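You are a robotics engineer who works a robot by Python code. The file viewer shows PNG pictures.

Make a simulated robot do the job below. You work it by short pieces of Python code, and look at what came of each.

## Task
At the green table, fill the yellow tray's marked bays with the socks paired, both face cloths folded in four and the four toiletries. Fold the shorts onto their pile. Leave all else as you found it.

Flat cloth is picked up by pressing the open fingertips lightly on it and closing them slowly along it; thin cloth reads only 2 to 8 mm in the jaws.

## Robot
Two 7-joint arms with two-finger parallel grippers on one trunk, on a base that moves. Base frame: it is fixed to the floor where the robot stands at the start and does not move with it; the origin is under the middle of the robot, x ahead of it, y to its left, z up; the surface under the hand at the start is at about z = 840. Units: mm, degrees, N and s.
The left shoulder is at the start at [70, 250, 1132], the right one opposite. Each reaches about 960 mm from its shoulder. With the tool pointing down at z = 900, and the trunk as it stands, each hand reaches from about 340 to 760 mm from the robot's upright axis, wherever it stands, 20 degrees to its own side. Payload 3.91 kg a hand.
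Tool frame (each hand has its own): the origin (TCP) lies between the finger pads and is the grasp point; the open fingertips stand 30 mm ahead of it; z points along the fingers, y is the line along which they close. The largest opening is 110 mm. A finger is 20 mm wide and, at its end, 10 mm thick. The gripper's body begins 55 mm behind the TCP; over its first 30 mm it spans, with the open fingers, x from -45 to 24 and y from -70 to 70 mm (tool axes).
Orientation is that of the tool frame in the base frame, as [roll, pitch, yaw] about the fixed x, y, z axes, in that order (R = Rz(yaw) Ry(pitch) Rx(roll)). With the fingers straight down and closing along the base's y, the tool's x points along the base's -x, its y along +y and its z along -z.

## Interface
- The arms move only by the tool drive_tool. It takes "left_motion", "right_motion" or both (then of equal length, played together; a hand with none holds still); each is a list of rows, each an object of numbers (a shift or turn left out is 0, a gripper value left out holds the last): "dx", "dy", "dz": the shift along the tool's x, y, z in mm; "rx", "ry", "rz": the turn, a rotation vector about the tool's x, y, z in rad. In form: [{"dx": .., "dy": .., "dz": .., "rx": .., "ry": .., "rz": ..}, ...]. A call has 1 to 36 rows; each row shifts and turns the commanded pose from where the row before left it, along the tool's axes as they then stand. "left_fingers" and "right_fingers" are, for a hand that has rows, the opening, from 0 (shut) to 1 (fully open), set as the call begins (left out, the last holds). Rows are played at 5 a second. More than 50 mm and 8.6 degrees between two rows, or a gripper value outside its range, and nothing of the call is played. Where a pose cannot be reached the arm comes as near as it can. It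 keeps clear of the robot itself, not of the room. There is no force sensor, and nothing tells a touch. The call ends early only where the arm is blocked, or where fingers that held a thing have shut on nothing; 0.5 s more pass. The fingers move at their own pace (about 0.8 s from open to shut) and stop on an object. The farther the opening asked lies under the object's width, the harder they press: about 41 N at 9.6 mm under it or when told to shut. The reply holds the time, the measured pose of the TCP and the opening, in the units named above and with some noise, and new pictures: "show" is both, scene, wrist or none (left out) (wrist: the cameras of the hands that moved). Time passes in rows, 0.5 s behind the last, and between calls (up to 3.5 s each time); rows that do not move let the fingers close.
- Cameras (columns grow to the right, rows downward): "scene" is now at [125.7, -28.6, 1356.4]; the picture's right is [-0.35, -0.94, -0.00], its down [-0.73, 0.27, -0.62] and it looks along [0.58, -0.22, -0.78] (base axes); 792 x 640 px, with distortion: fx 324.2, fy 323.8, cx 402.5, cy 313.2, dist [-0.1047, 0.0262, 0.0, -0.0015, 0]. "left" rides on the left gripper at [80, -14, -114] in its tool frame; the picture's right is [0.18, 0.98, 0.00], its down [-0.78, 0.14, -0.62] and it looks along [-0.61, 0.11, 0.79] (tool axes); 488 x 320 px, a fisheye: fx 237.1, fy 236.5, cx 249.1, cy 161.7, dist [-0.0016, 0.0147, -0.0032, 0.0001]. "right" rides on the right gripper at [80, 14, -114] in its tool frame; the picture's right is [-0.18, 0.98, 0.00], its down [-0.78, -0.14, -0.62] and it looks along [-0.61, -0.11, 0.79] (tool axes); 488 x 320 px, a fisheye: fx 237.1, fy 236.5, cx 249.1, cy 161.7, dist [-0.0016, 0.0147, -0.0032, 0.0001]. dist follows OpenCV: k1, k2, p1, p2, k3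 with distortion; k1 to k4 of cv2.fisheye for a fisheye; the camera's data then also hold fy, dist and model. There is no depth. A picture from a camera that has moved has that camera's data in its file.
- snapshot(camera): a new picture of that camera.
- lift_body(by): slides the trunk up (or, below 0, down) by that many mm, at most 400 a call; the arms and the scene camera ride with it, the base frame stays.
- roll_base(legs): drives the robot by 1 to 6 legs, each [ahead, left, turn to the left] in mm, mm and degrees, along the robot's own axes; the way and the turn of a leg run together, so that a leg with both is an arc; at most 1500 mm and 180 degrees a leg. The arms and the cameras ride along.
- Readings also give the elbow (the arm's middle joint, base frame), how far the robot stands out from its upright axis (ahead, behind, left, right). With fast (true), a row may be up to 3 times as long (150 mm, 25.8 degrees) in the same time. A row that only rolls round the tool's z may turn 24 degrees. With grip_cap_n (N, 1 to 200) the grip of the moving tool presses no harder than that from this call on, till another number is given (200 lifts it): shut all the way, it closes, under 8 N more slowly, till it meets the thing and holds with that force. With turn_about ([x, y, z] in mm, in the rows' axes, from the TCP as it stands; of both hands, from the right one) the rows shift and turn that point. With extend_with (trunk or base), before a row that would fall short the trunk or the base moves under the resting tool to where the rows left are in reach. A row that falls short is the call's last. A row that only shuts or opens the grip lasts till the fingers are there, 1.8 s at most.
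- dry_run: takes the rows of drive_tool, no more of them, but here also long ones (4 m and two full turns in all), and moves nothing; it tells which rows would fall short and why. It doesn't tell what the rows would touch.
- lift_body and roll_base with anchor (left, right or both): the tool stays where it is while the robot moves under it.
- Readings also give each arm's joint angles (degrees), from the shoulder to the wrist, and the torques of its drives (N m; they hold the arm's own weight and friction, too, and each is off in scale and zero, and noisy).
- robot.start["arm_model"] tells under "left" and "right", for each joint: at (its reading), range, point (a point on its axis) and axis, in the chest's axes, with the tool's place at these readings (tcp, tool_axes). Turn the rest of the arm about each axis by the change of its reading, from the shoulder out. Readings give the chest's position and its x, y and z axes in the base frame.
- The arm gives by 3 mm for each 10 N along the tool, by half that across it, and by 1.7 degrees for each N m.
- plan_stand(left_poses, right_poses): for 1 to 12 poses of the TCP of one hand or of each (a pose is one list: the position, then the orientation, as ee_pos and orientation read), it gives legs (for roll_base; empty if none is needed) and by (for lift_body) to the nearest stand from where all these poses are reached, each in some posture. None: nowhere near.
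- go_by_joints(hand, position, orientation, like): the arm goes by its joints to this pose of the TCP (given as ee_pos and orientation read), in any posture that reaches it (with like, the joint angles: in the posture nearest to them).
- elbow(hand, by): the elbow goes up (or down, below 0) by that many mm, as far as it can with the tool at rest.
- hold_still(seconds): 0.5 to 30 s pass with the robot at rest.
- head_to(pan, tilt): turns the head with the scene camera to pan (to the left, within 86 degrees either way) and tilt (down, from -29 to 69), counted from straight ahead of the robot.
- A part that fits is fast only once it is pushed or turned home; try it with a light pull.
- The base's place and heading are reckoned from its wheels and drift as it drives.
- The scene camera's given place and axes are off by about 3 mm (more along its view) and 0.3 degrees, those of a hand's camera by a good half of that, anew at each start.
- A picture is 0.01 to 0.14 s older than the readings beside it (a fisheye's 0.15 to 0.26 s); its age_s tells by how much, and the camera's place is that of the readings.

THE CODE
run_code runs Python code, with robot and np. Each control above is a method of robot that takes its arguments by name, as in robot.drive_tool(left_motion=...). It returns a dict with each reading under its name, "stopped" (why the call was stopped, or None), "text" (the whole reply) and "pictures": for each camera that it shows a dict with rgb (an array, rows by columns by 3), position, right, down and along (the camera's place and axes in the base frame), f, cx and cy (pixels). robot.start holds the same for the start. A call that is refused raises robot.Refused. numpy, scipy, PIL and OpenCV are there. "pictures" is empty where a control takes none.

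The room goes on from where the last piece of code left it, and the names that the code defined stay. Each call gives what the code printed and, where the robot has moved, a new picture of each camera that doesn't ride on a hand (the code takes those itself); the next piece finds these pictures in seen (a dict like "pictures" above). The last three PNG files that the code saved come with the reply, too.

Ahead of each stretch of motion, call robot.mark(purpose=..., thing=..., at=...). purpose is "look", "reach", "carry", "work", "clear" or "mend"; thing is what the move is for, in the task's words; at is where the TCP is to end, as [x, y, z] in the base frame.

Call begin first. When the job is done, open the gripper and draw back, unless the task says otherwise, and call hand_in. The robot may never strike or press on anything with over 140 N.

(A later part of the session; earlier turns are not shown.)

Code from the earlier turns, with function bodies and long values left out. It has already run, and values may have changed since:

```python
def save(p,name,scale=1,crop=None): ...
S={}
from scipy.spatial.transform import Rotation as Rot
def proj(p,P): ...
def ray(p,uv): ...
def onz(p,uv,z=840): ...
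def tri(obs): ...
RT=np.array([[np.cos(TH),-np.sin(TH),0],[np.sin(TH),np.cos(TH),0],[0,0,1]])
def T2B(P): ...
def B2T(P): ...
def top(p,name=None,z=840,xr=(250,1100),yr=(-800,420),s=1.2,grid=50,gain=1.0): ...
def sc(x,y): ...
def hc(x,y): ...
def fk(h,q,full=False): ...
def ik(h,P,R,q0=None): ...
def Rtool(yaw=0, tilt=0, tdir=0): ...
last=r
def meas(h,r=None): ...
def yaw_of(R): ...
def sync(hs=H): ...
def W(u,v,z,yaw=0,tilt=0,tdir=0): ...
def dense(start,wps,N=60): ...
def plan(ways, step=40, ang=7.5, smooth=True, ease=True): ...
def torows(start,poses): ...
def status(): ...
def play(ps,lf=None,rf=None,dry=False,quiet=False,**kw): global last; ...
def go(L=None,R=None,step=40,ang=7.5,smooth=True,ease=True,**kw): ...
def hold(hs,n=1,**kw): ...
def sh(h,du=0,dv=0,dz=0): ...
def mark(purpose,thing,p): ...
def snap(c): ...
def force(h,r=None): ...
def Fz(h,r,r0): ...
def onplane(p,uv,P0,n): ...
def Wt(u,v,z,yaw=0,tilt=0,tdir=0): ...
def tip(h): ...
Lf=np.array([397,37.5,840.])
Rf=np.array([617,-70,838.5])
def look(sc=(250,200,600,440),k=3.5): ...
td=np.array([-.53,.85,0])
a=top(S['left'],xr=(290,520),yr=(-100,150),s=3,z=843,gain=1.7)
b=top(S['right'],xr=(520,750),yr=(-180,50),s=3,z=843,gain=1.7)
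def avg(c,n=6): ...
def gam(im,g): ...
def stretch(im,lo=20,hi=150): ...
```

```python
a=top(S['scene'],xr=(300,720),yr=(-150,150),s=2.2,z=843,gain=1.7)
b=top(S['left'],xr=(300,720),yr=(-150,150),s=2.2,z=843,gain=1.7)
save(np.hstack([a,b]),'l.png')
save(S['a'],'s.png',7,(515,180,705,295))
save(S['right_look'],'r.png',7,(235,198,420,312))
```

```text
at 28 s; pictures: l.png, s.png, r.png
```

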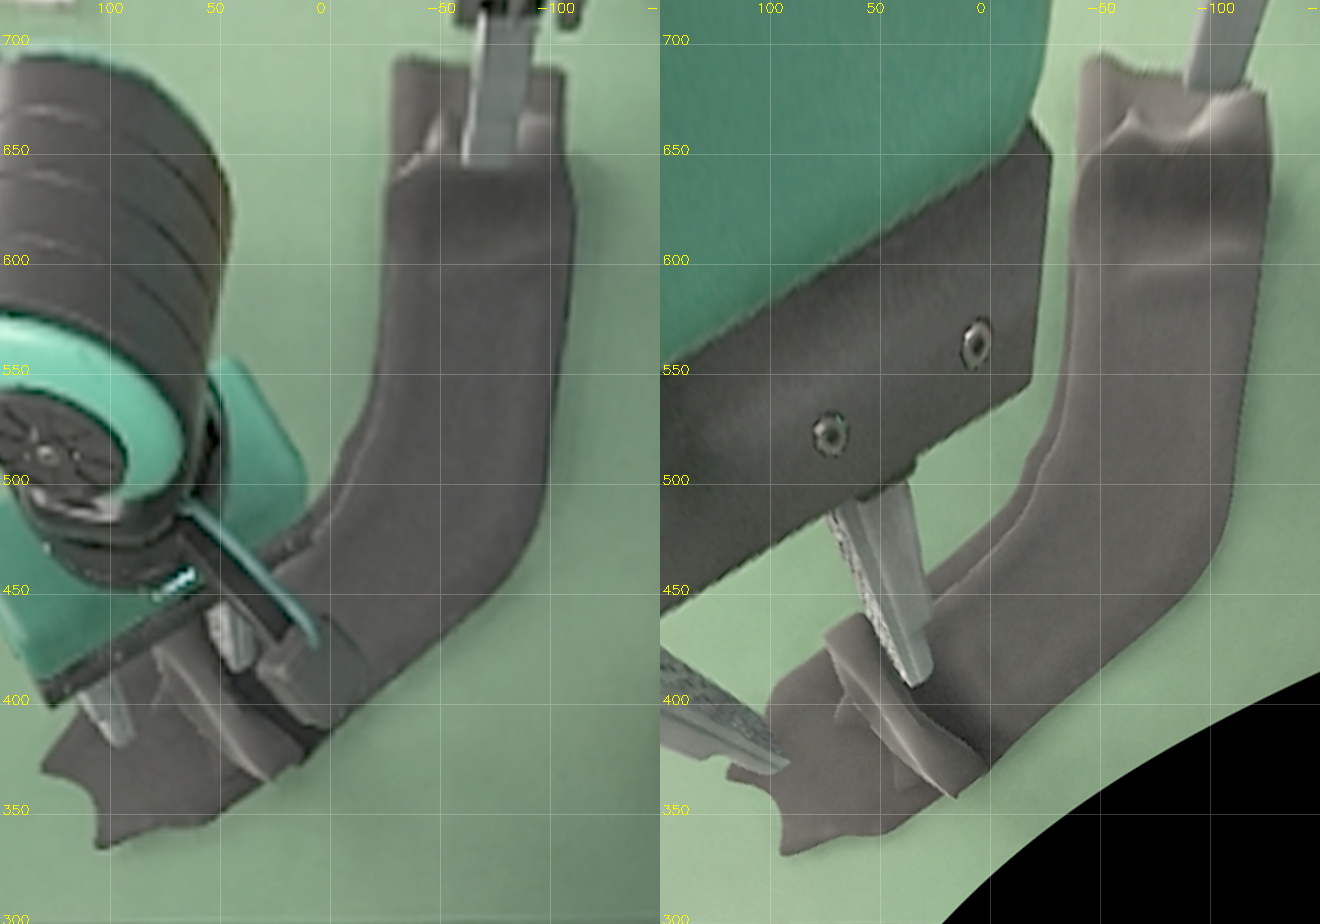

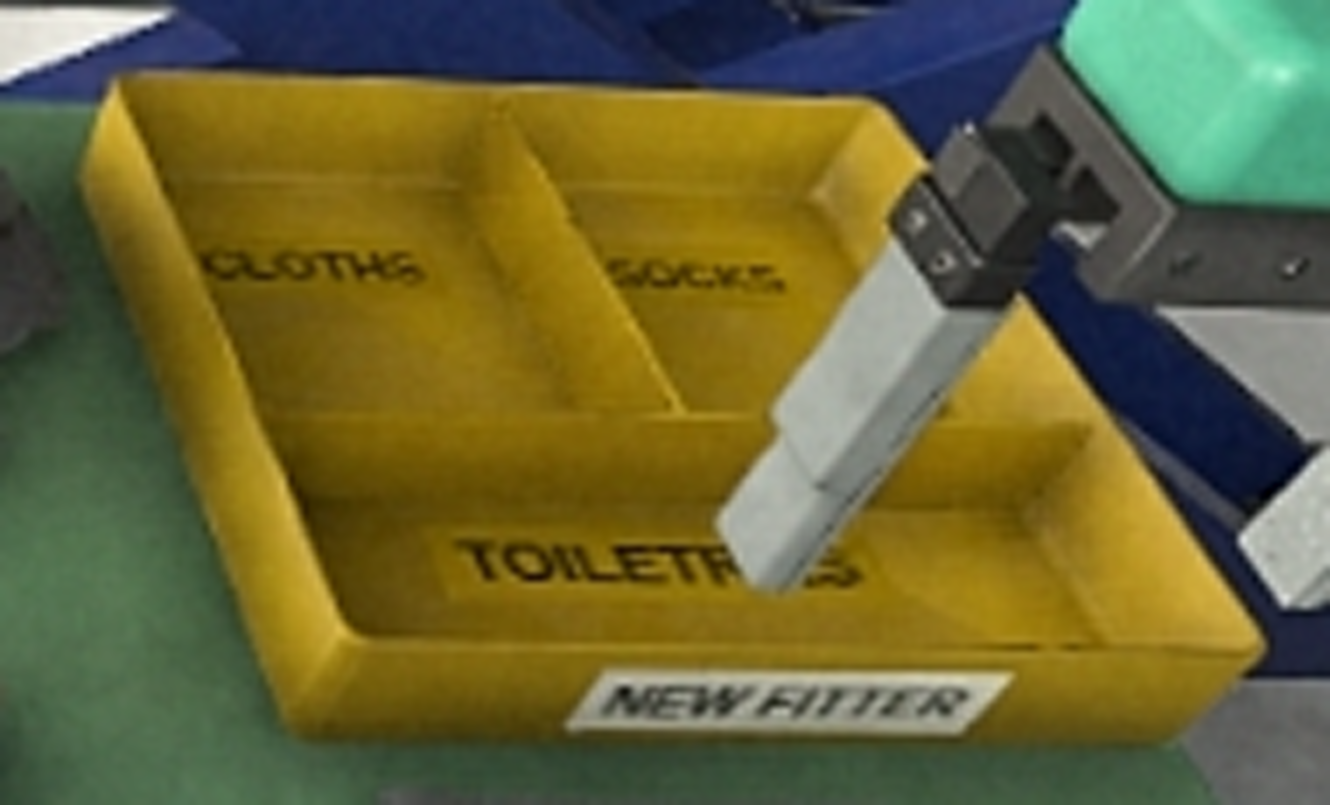

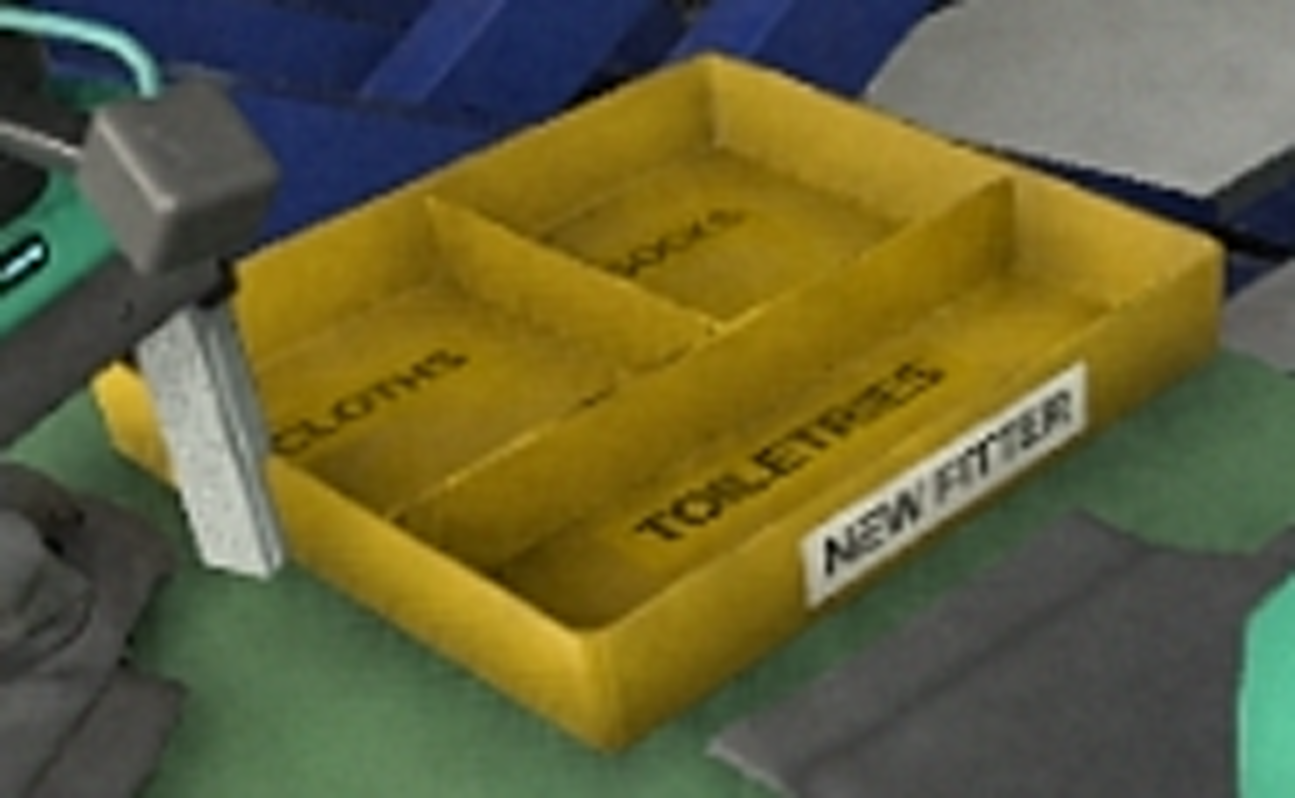

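```python
mark('reach','pair of socks at the heel',[478,-54,869])
Lw=[W(400,160,975,25),W(440,270,1010,12),W(450,290,1015,10)]
Rw=[W(570,-62,925,-100),W(484,-54,900,-116),W(478,-54,880,-117)]
if go(L=Lw,R=Rw,dry=True): go(L=Lw,R=Rw,rf=58)
r0=last
S['right']=snap('right')
top(S['right'],'r.png',xr=(380,600),yr=(-170,60),s=3,z=843,gain=1.7)
save(S['right'],'l.png',2.5)
go(R=[W(478,-54,867.5,-117)],step=6,quiet=True)
print(meas('right')[0].round(1),Fz('right',last,r0).round(1))
```

```text
8 rows: every row is in reach
left pos [ 448.9  290.3 1015.7] yaw 10.1 z-axis [-0.  0. -1.] err [-1.1  0.3  0.7] grip 48.1 q [94, 64, -99, 127, 88, -85, 72] elbow [ 254.  605. 1243.]
right pos [477.5 -54.  881.9] yaw -117.0 z-axis [ 0. -0. -1.] err [-0.5 -0.   1.9] grip 58.4 q [100, 18, -128, 110, -93, 55, 28] elbow [ 455. -355. 1290.]
[477.2 -53.5 872.6] [-1.3 -1.5  9. ]
at 32 s; pictures: scene, r.png, l.png
```

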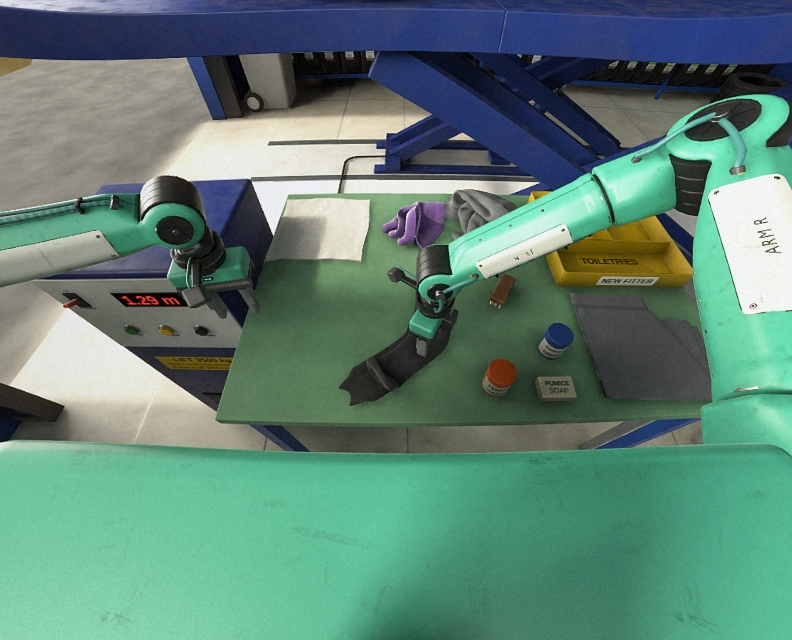

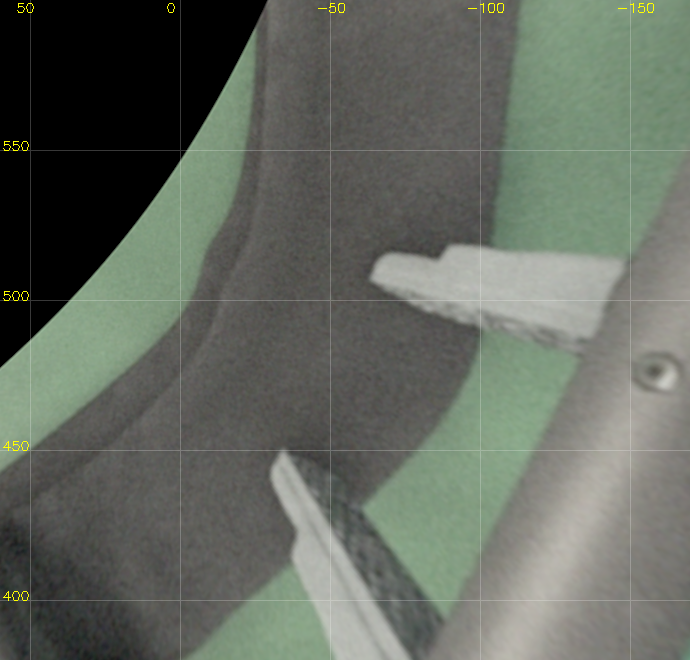

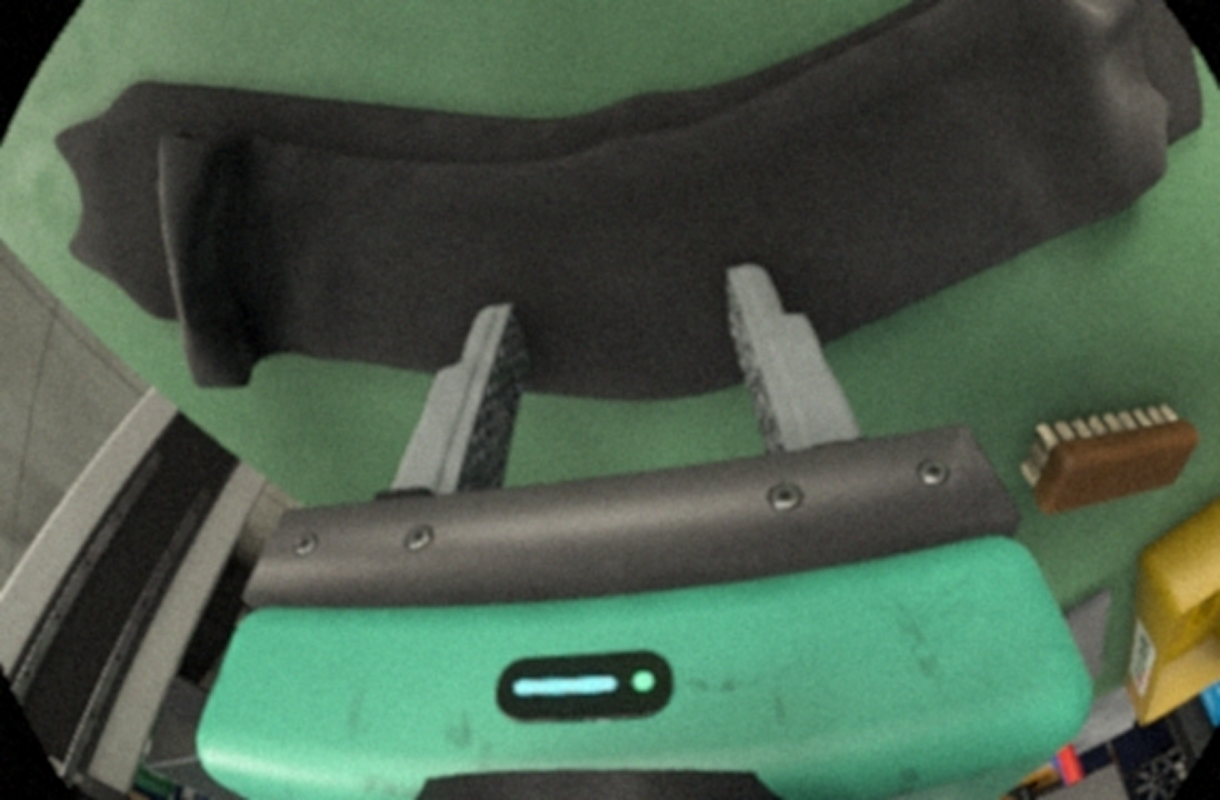

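```python
colpic=S['right']
hold(['right'],1,rf=0,grip_cap_n=7.5)
look()
for uv in [hc(152,390),hc(0,610),hc(265,475),hc(135,790)]:
    d=B2T(ray(colpic,uv))[0];o=B2T(colpic['position']);print([ (o+d*(x-o[0])/d[0]).round() for x in (150,100,50,0)])
```

```text
left pos [ 448.5  290.4 1015.8] yaw 10.1 z-axis [-0.  0. -1.] err [-1.5  0.4  0.8] grip 48.1 q [94, 64, -99, 127, 88, -85, 72] elbow [ 254.  604. 1243.]
right pos [478.  -53.2 872.4] yaw -116.9 z-axis [ 0.  0. -1.] err [-0.   0.8  4.9] grip 7.9 q [99, 18, -128, 110, -94, 54, 28] elbow [ 456. -354. 1282.]
[array([150.,  56., 734.]), array([100.,  62., 699.]), array([ 50.,  68., 664.]), array([  0.,  74., 629.])]
[array([150.,  53., 921.]), array([100.,  59., 911.]), array([ 50.,  64., 901.]), array([  0.,  70., 891.])]
[array([150., -49., 727.]), array([100., -57., 692.]), array([ 50., -65., 656.]), array([  0., -73., 620.])]
[array([150., -56., 968.]), array([100., -65., 964.]), array([ 50., -74., 961.]), array([ -0., -83., 957.])]
at 36 s; pictures: scene, l.png, s.png
```

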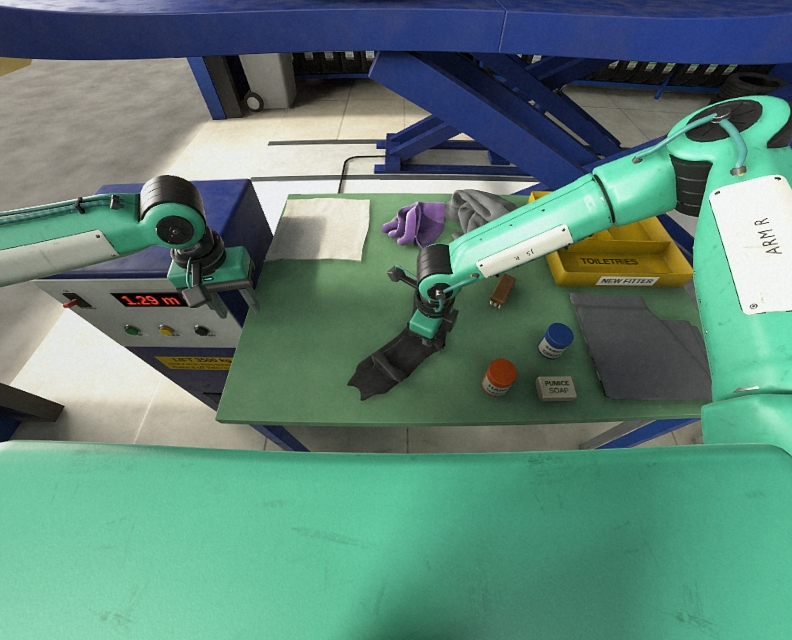

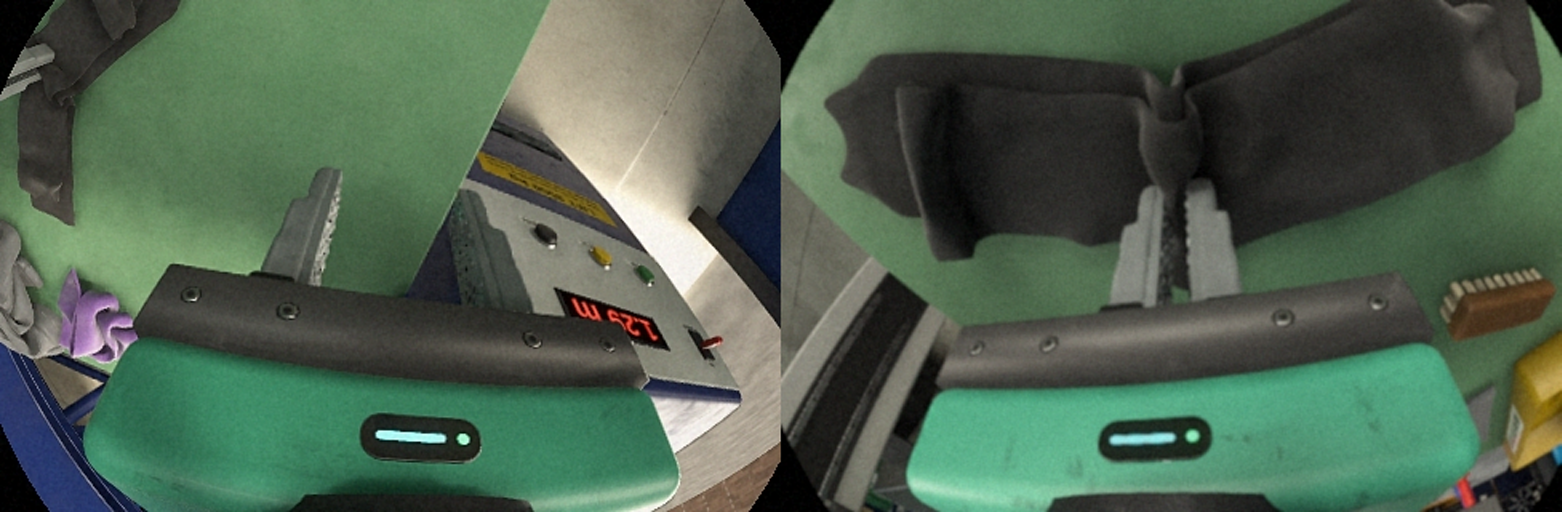

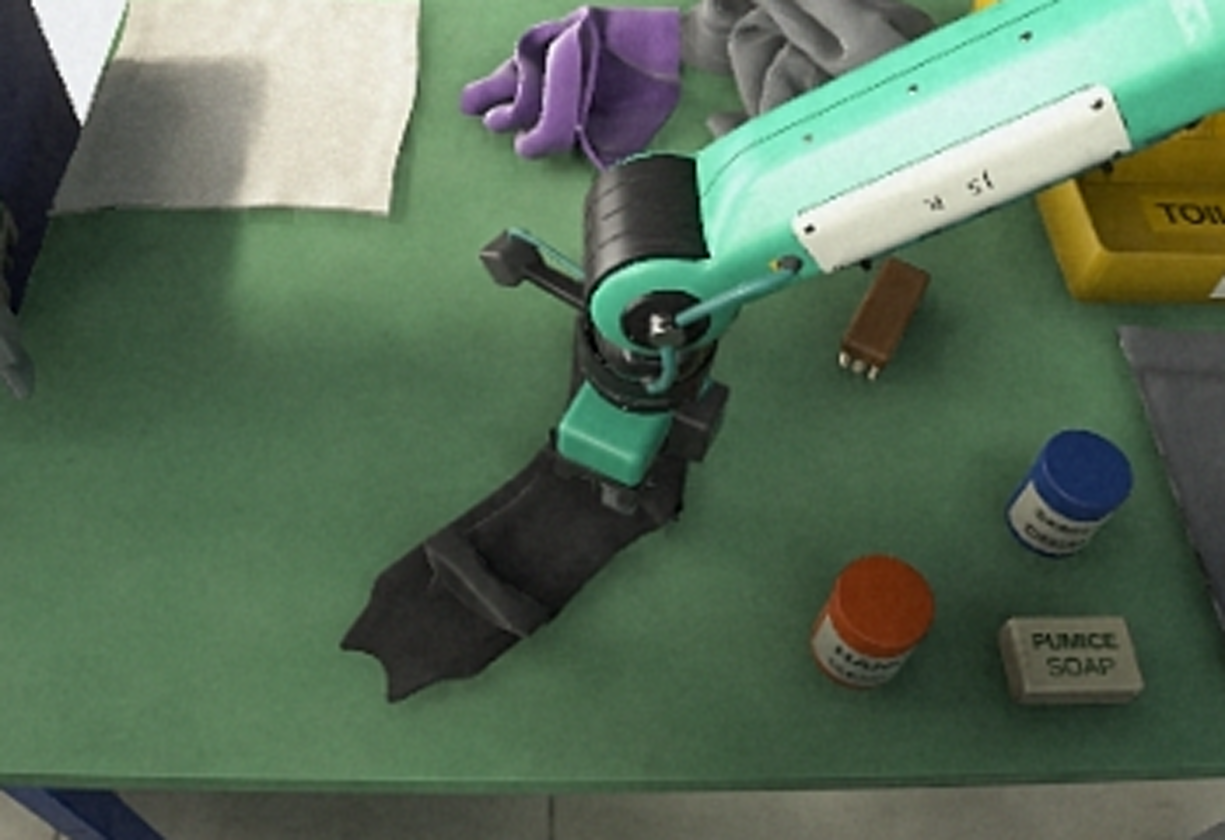

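```python
mark('carry','pair of socks',[620,-300,1160])
Rw=[W(478,-54,1000,-117),W(500,-90,1120,-112),W(620,-300,1160,-90)]
if go(R=Rw,step=32,dry=True): go(R=Rw,step=32,grip_cap_n=30)
look((400,100,792,400),3.5)
```

```text
17 rows: every row is in reach
left pos [ 449.1  289.5 1015.9] yaw 10.1 z-axis [-0.  0. -1.] err [-0.9 -0.5  0.9] grip 48.1 q [94, 64, -99, 127, 88, -85, 72] elbow [ 254.  605. 1242.]
right pos [ 618.8 -298.9 1161.4] yaw -90.2 z-axis [ 0.01 -0.   -1.  ] err [-1.2  1.1  1.4] grip 6.0 q [120, 48, -114, 94, -71, 87, -48] elbow [ 325. -531. 1364.]
at 40 s; pictures: scene, l.png, s.png
```

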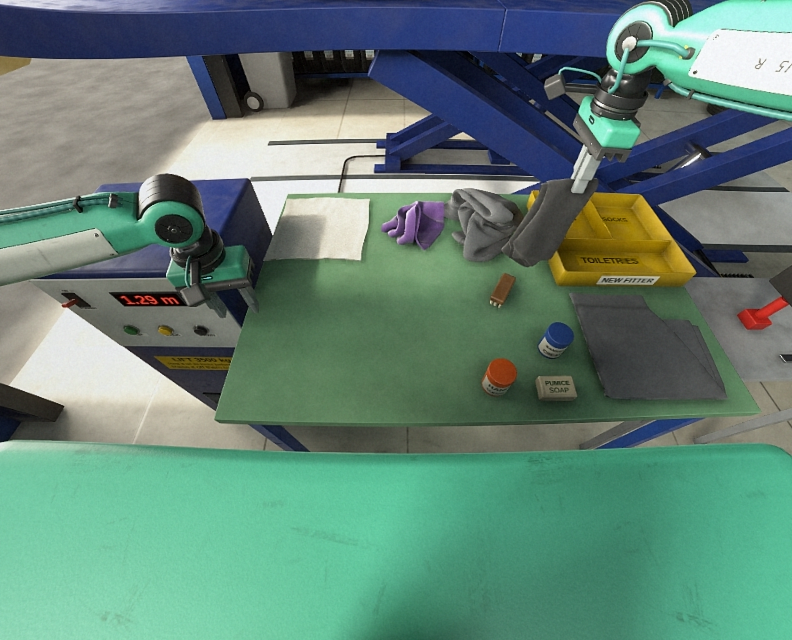

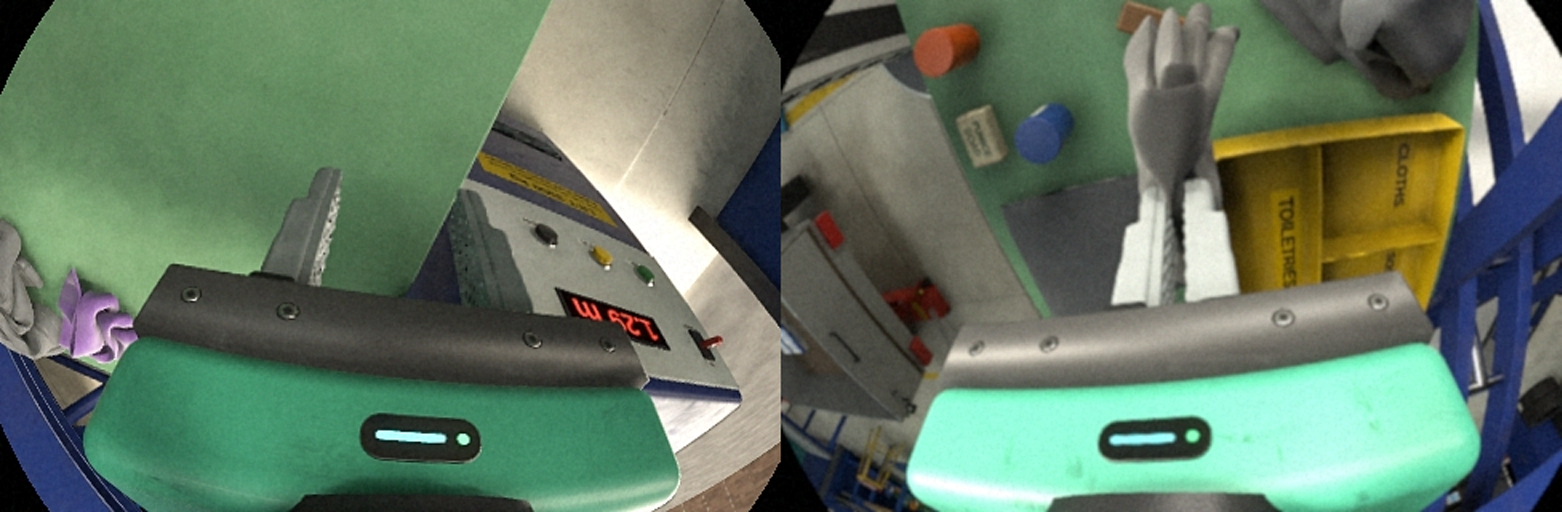

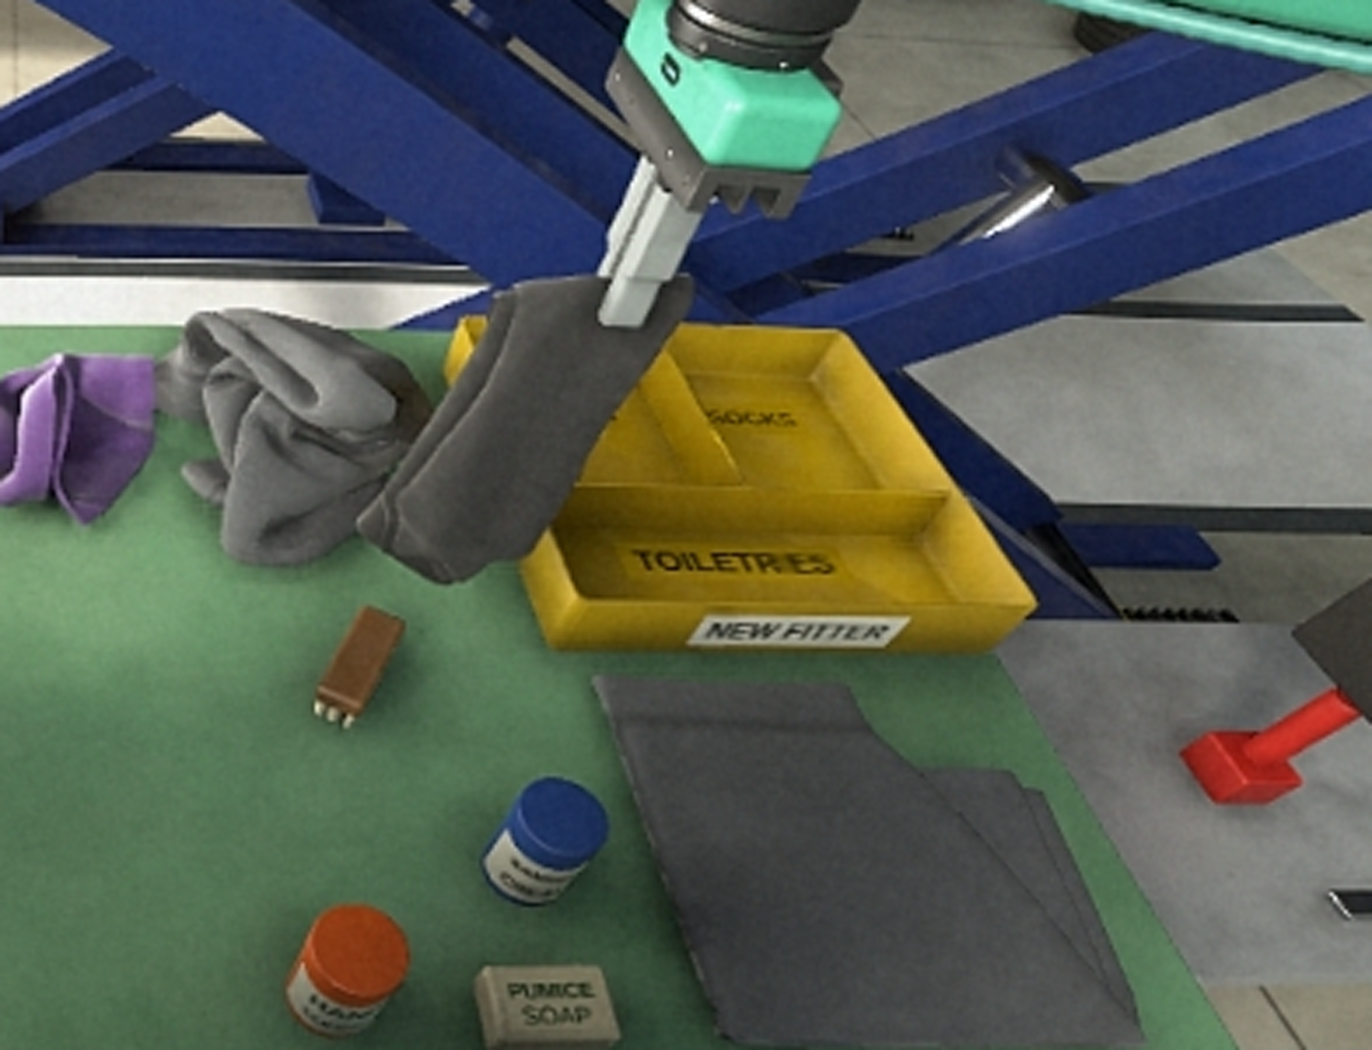

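```python
import time
def s35(x,y): return (400+x/3.5,100+y/3.5)
pts=[(497,288),(692,278),(357,522),(445,584),(527,556),(575,480),(620,325)]
X=onplane(S['scene'],[s35(*p) for p in pts],[612,0,0],np.array([1.,0,0])); print((X-tip('right')).round())
r=robot.plan_stand(right_poses=[list(T2B([940,-660,880]))+list(Rot.from_matrix(RT@Rtool(-90,30,0)).as_euler('xyz',degrees=True))]); print(r['text'])
for st in [(100,-250),(90,-200),(110,-300)]:
    print(st,[round(ik('right',w[0]-[st[0]+4,st[1],1231.6],w[1],last['right_joint angles'])[1]) for w in [Wt(790,-660,1060,-90,5),Wt(850,-660,970,-90,20),Wt(940,-670,865,-90,35),Wt(940,-670,865,-90,20)]])
```

```text
[[  -7.   69.   14.]
 [  -7.  -25.   24.]
 [  -7.  101. -143.]
 [  -7.   32. -195.]
 [  -7.  -12. -168.]
 [  -7.  -18. -106.]
 [  -7.   -0.   -4.]]
legs: [[300.0, -75.0, 0.0]]
by: 0.0
(100, -250) [0, 0, 0, 0]
(90, -200) [0, 0, 0, 0]
(110, -300) [0, 0, 0, 0]
at 42 s; pictures: scene
```

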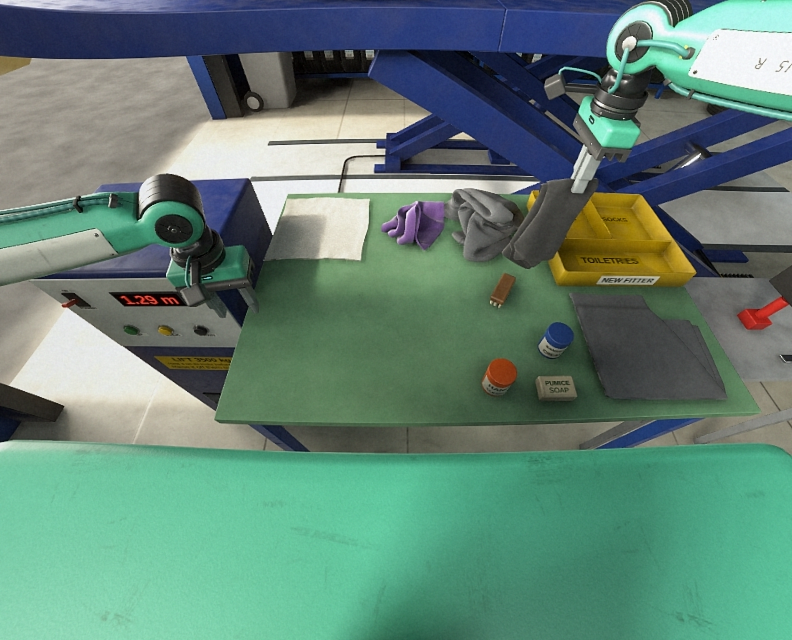

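```python
def roll(a,l,t=0):
    global last
    last=robot.roll_base(legs=[[a,l,t]]); sync()
    x=last['robot x, y, heading']; print('base',B2T([x[0],x[1],0]).round(1)[:2],round(x[2]+21.1,1),last['stopped'])
mark('carry','pair of socks to the SOCKS bay',[720,-550,1160])
roll(100,-250)
S['scene']=avg('scene',3);S['right']=avg('right',3)
top(S['scene'],'s.png',xr=(300,1080),yr=(-800,400),s=1.2)
a=top(S['right'],xr=(620,1020),yr=(-780,-340),s=2,z=893,gain=1.2);b=top(S['scene'],xr=(620,1020),yr=(-780,-340),s=2,z=893,gain=1.2)
save(np.hstack([a,b]),'r.png'); status()
```

```text
base [  98.6 -253.9] 0.1 None
left pos [ 549.3   35.5 1015.9] yaw 9.7 z-axis [-0.  0. -1.] err [0. 0. 0.] grip 48.1 q [94, 64, -99, 127, 88, -85, 72] elbow [ 357.  352. 1242.]
right pos [ 714.6 -554.5 1161.8] yaw -90.2 z-axis [-0.  0. -1.] err [0. 0. 0.] grip 6.0 q [120, 48, -114, 93, -71, 87, -49] elbow [ 419. -784. 1364.]
at 45 s; pictures: scene, s.png, r.png
```

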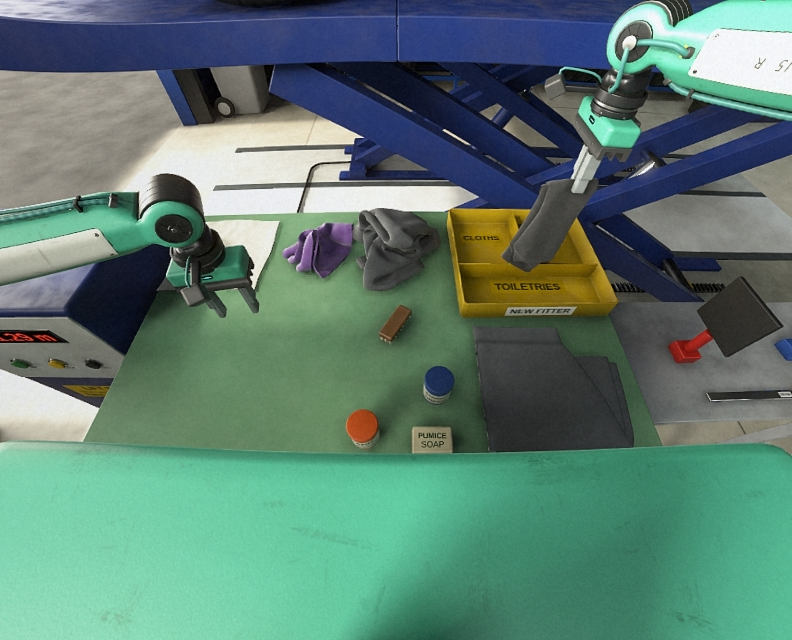

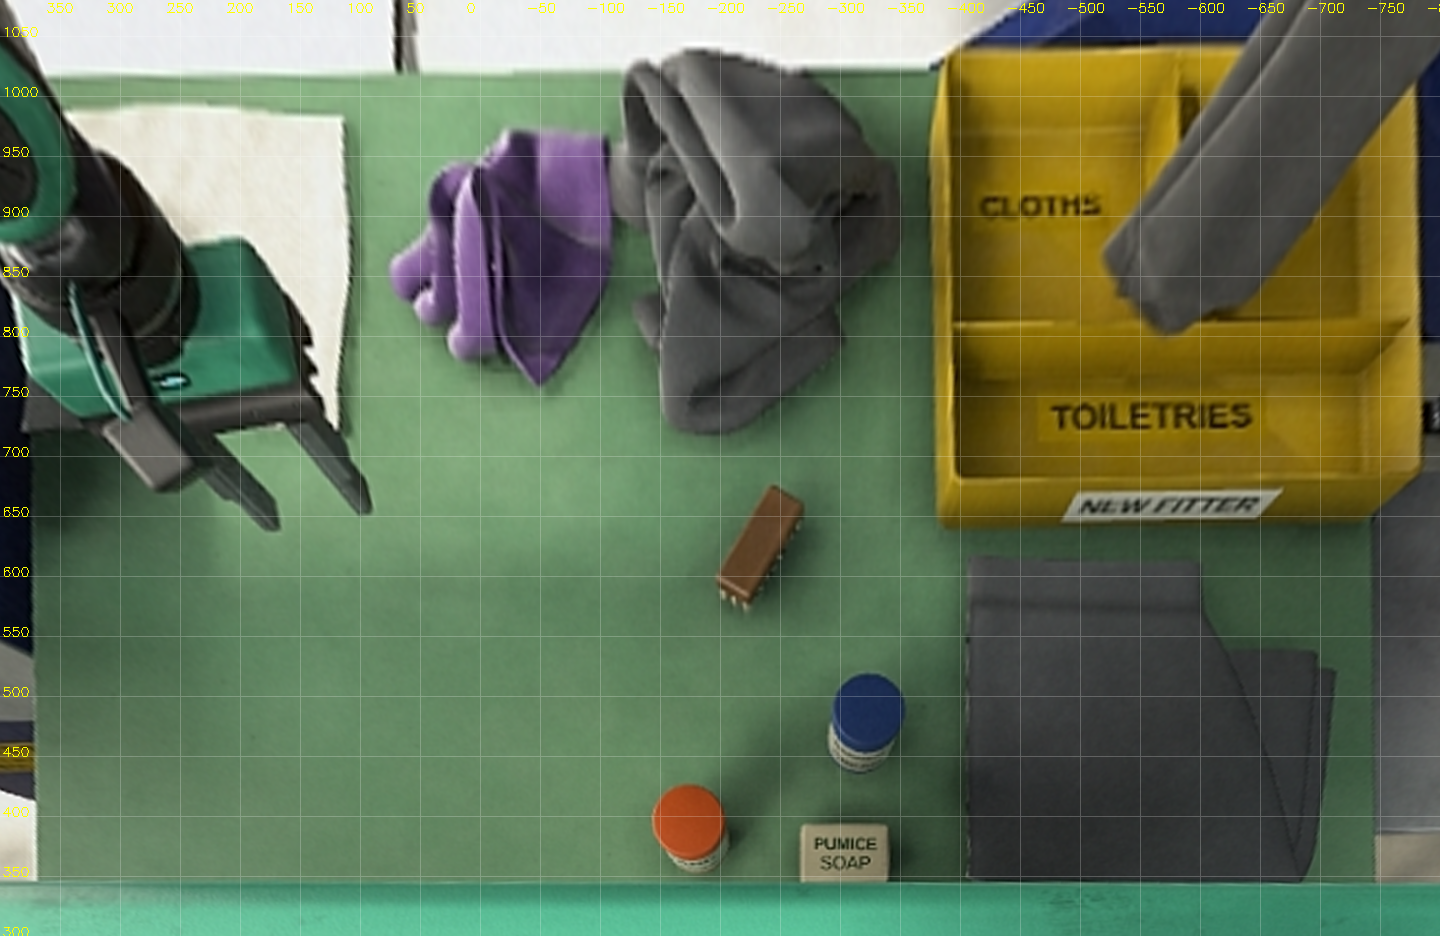

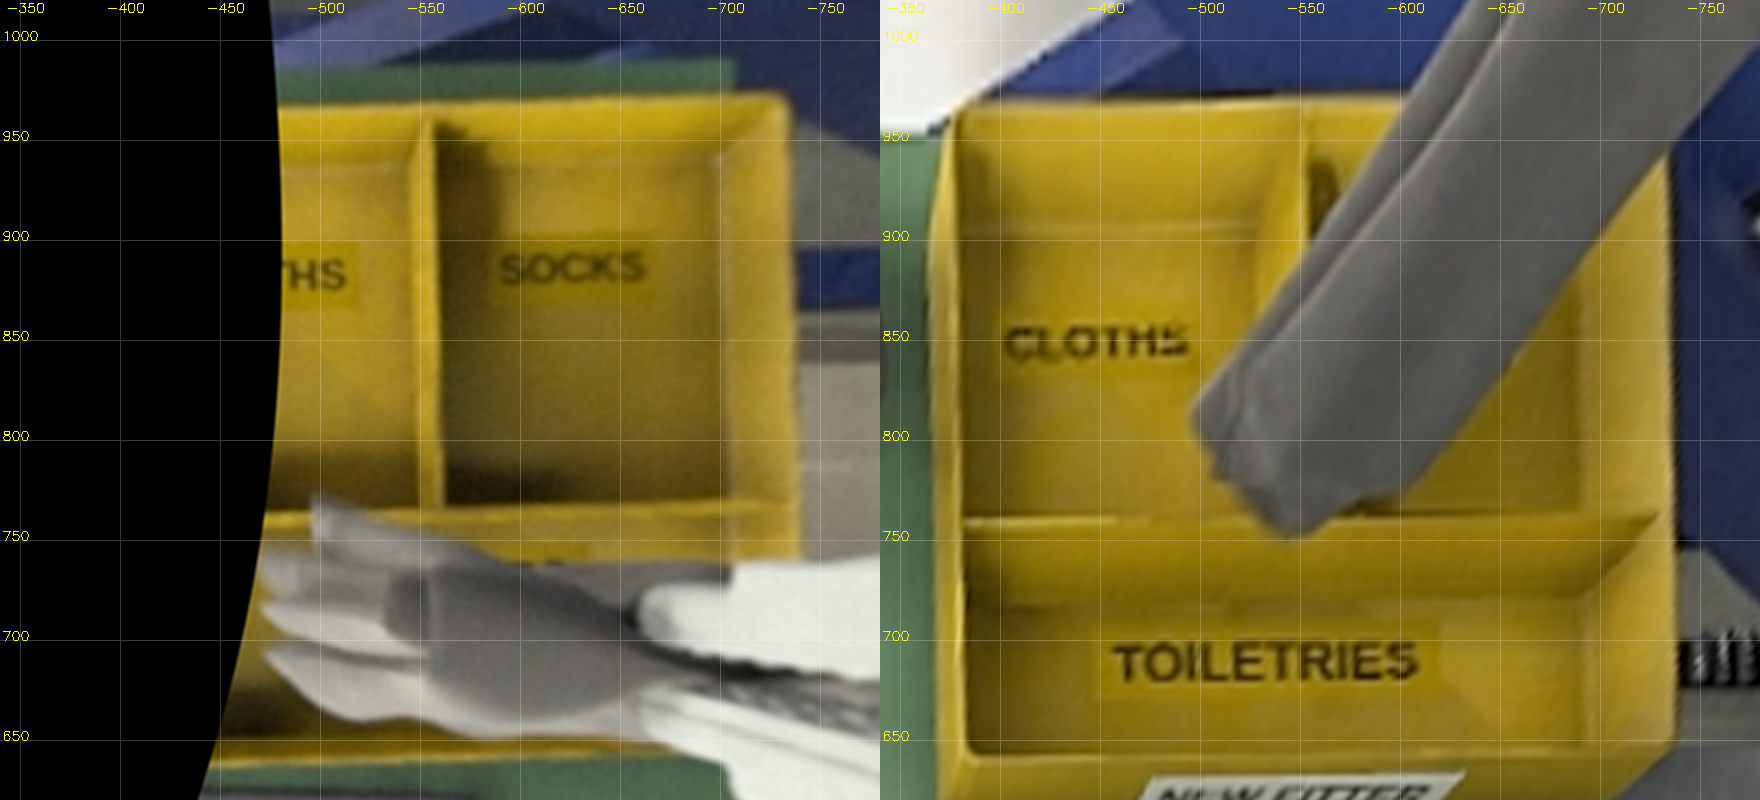

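```python
mark('carry','pair of socks into the SOCKS bay',[905,-680,1075])
Rw=[Wt(860,-665,1125,-90,12),Wt(910,-680,1095,-90,17),Wt(912,-680,1048,-90,17)]
if go(R=Rw,step=26,dry=True): go(R=Rw,step=26)
last=robot.hold_still(seconds=0.5)
look((430,80,700,330),4.5)
```

```text
13 rows: every row is in reach
left pos [ 549.4   35.3 1015.8] yaw 9.7 z-axis [-0.  0. -1.] err [ 0.1 -0.3 -0.1] grip 48.1 q [94, 64, -99, 127, 88, -85, 72] elbow [ 357.  352. 1242.]
right pos [ 903.7 -680.3 1075.1] yaw -89.9 z-axis [ 0.29 -0.   -0.96] err [ 0.5 -0.3 -1.6] grip 6.0 q [103, 40, -114, 56, -78, 67, -76] elbow [ 480. -744. 1296.]
at 49 s; pictures: scene, l.png, s.png
```

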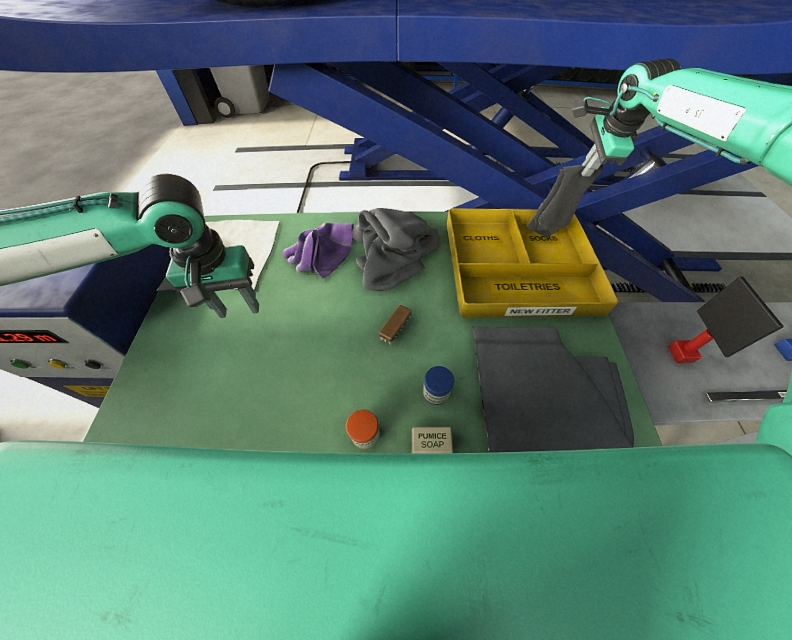

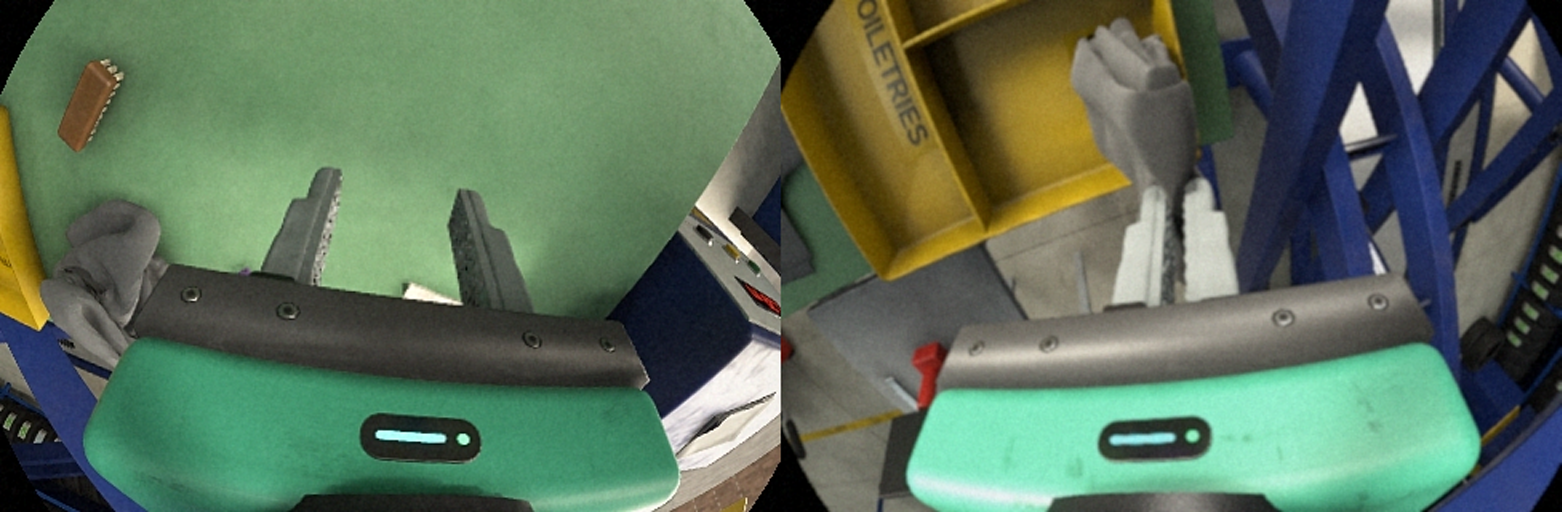

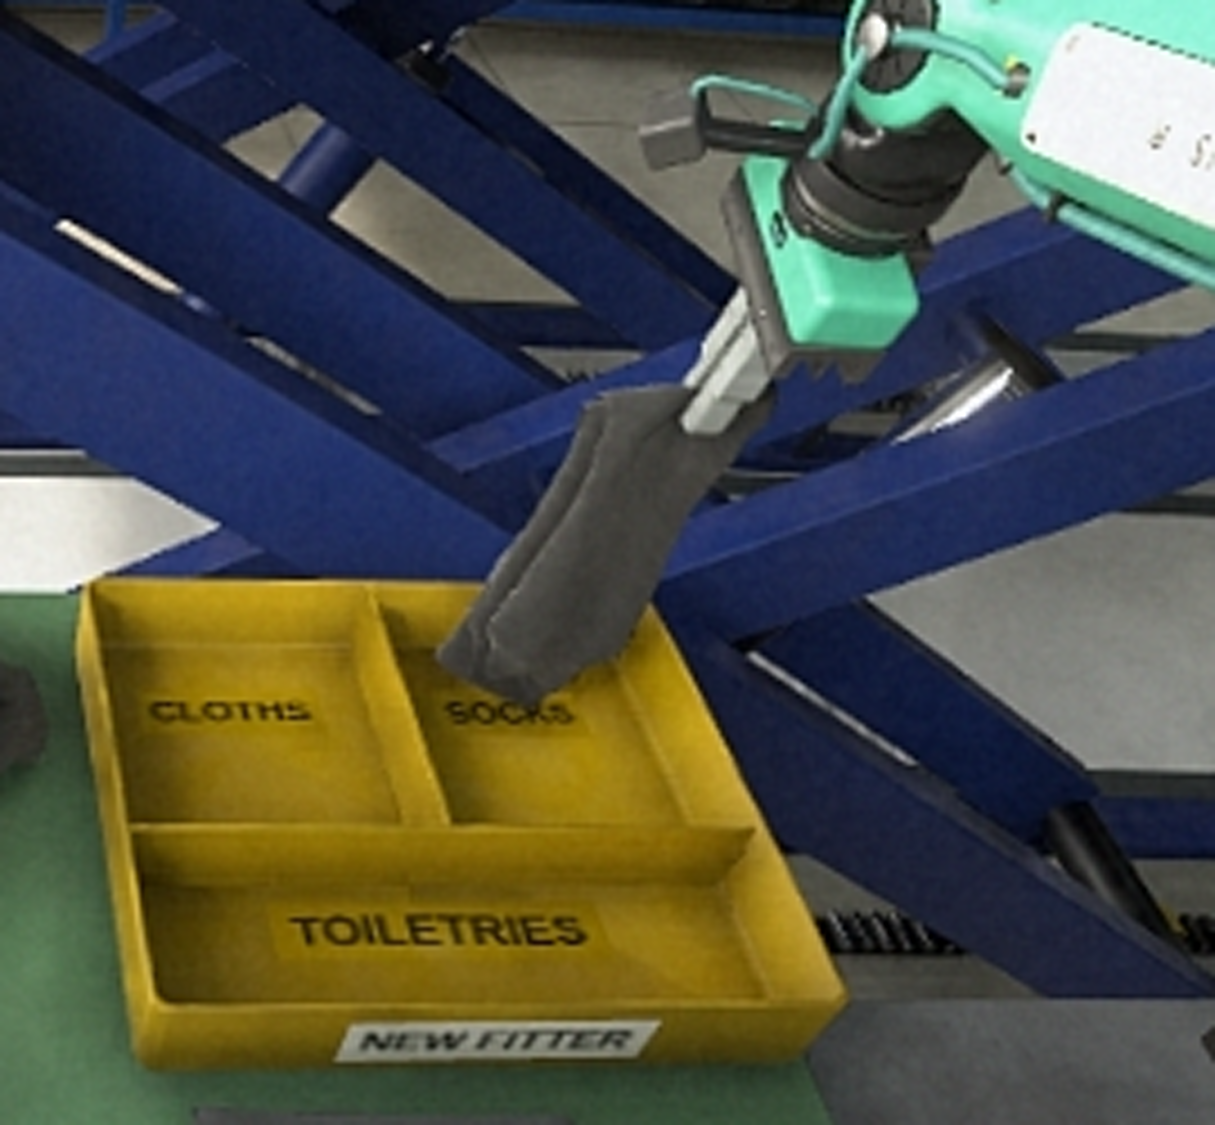

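```python
mark('carry','pair of socks into the SOCKS bay',[790,-680,895])
Rw=[Wt(924,-680,1030,-90,17),Wt(902,-680,1014,-90,19),Wt(870,-680,985,-90,20),Wt(837,-680,942,-90,20),Wt(813,-680,900,-90,19),Wt(800,-680,868,-90,17)]
if go(R=Rw,step=17,dry=True): go(R=Rw,step=17)
look((430,130,700,350),4.5)
```

```text
15 rows: every row is in reach
left pos [ 549.6   35.1 1016. ] yaw 9.7 z-axis [-0.  0. -1.] err [ 0.3 -0.4  0.1] grip 48.1 q [94, 64, -99, 127, 88, -85, 72] elbow [ 357.  352. 1242.]
right pos [ 791.7 -679.5  896.5] yaw -89.9 z-axis [ 0.29  0.   -0.96] err [ 0.5  0.5 -0.2] grip 6.0 q [95, 53, -121, 81, -93, 49, -58] elbow [ 424. -808. 1242.]
at 53 s; pictures: scene, l.png, s.png
```

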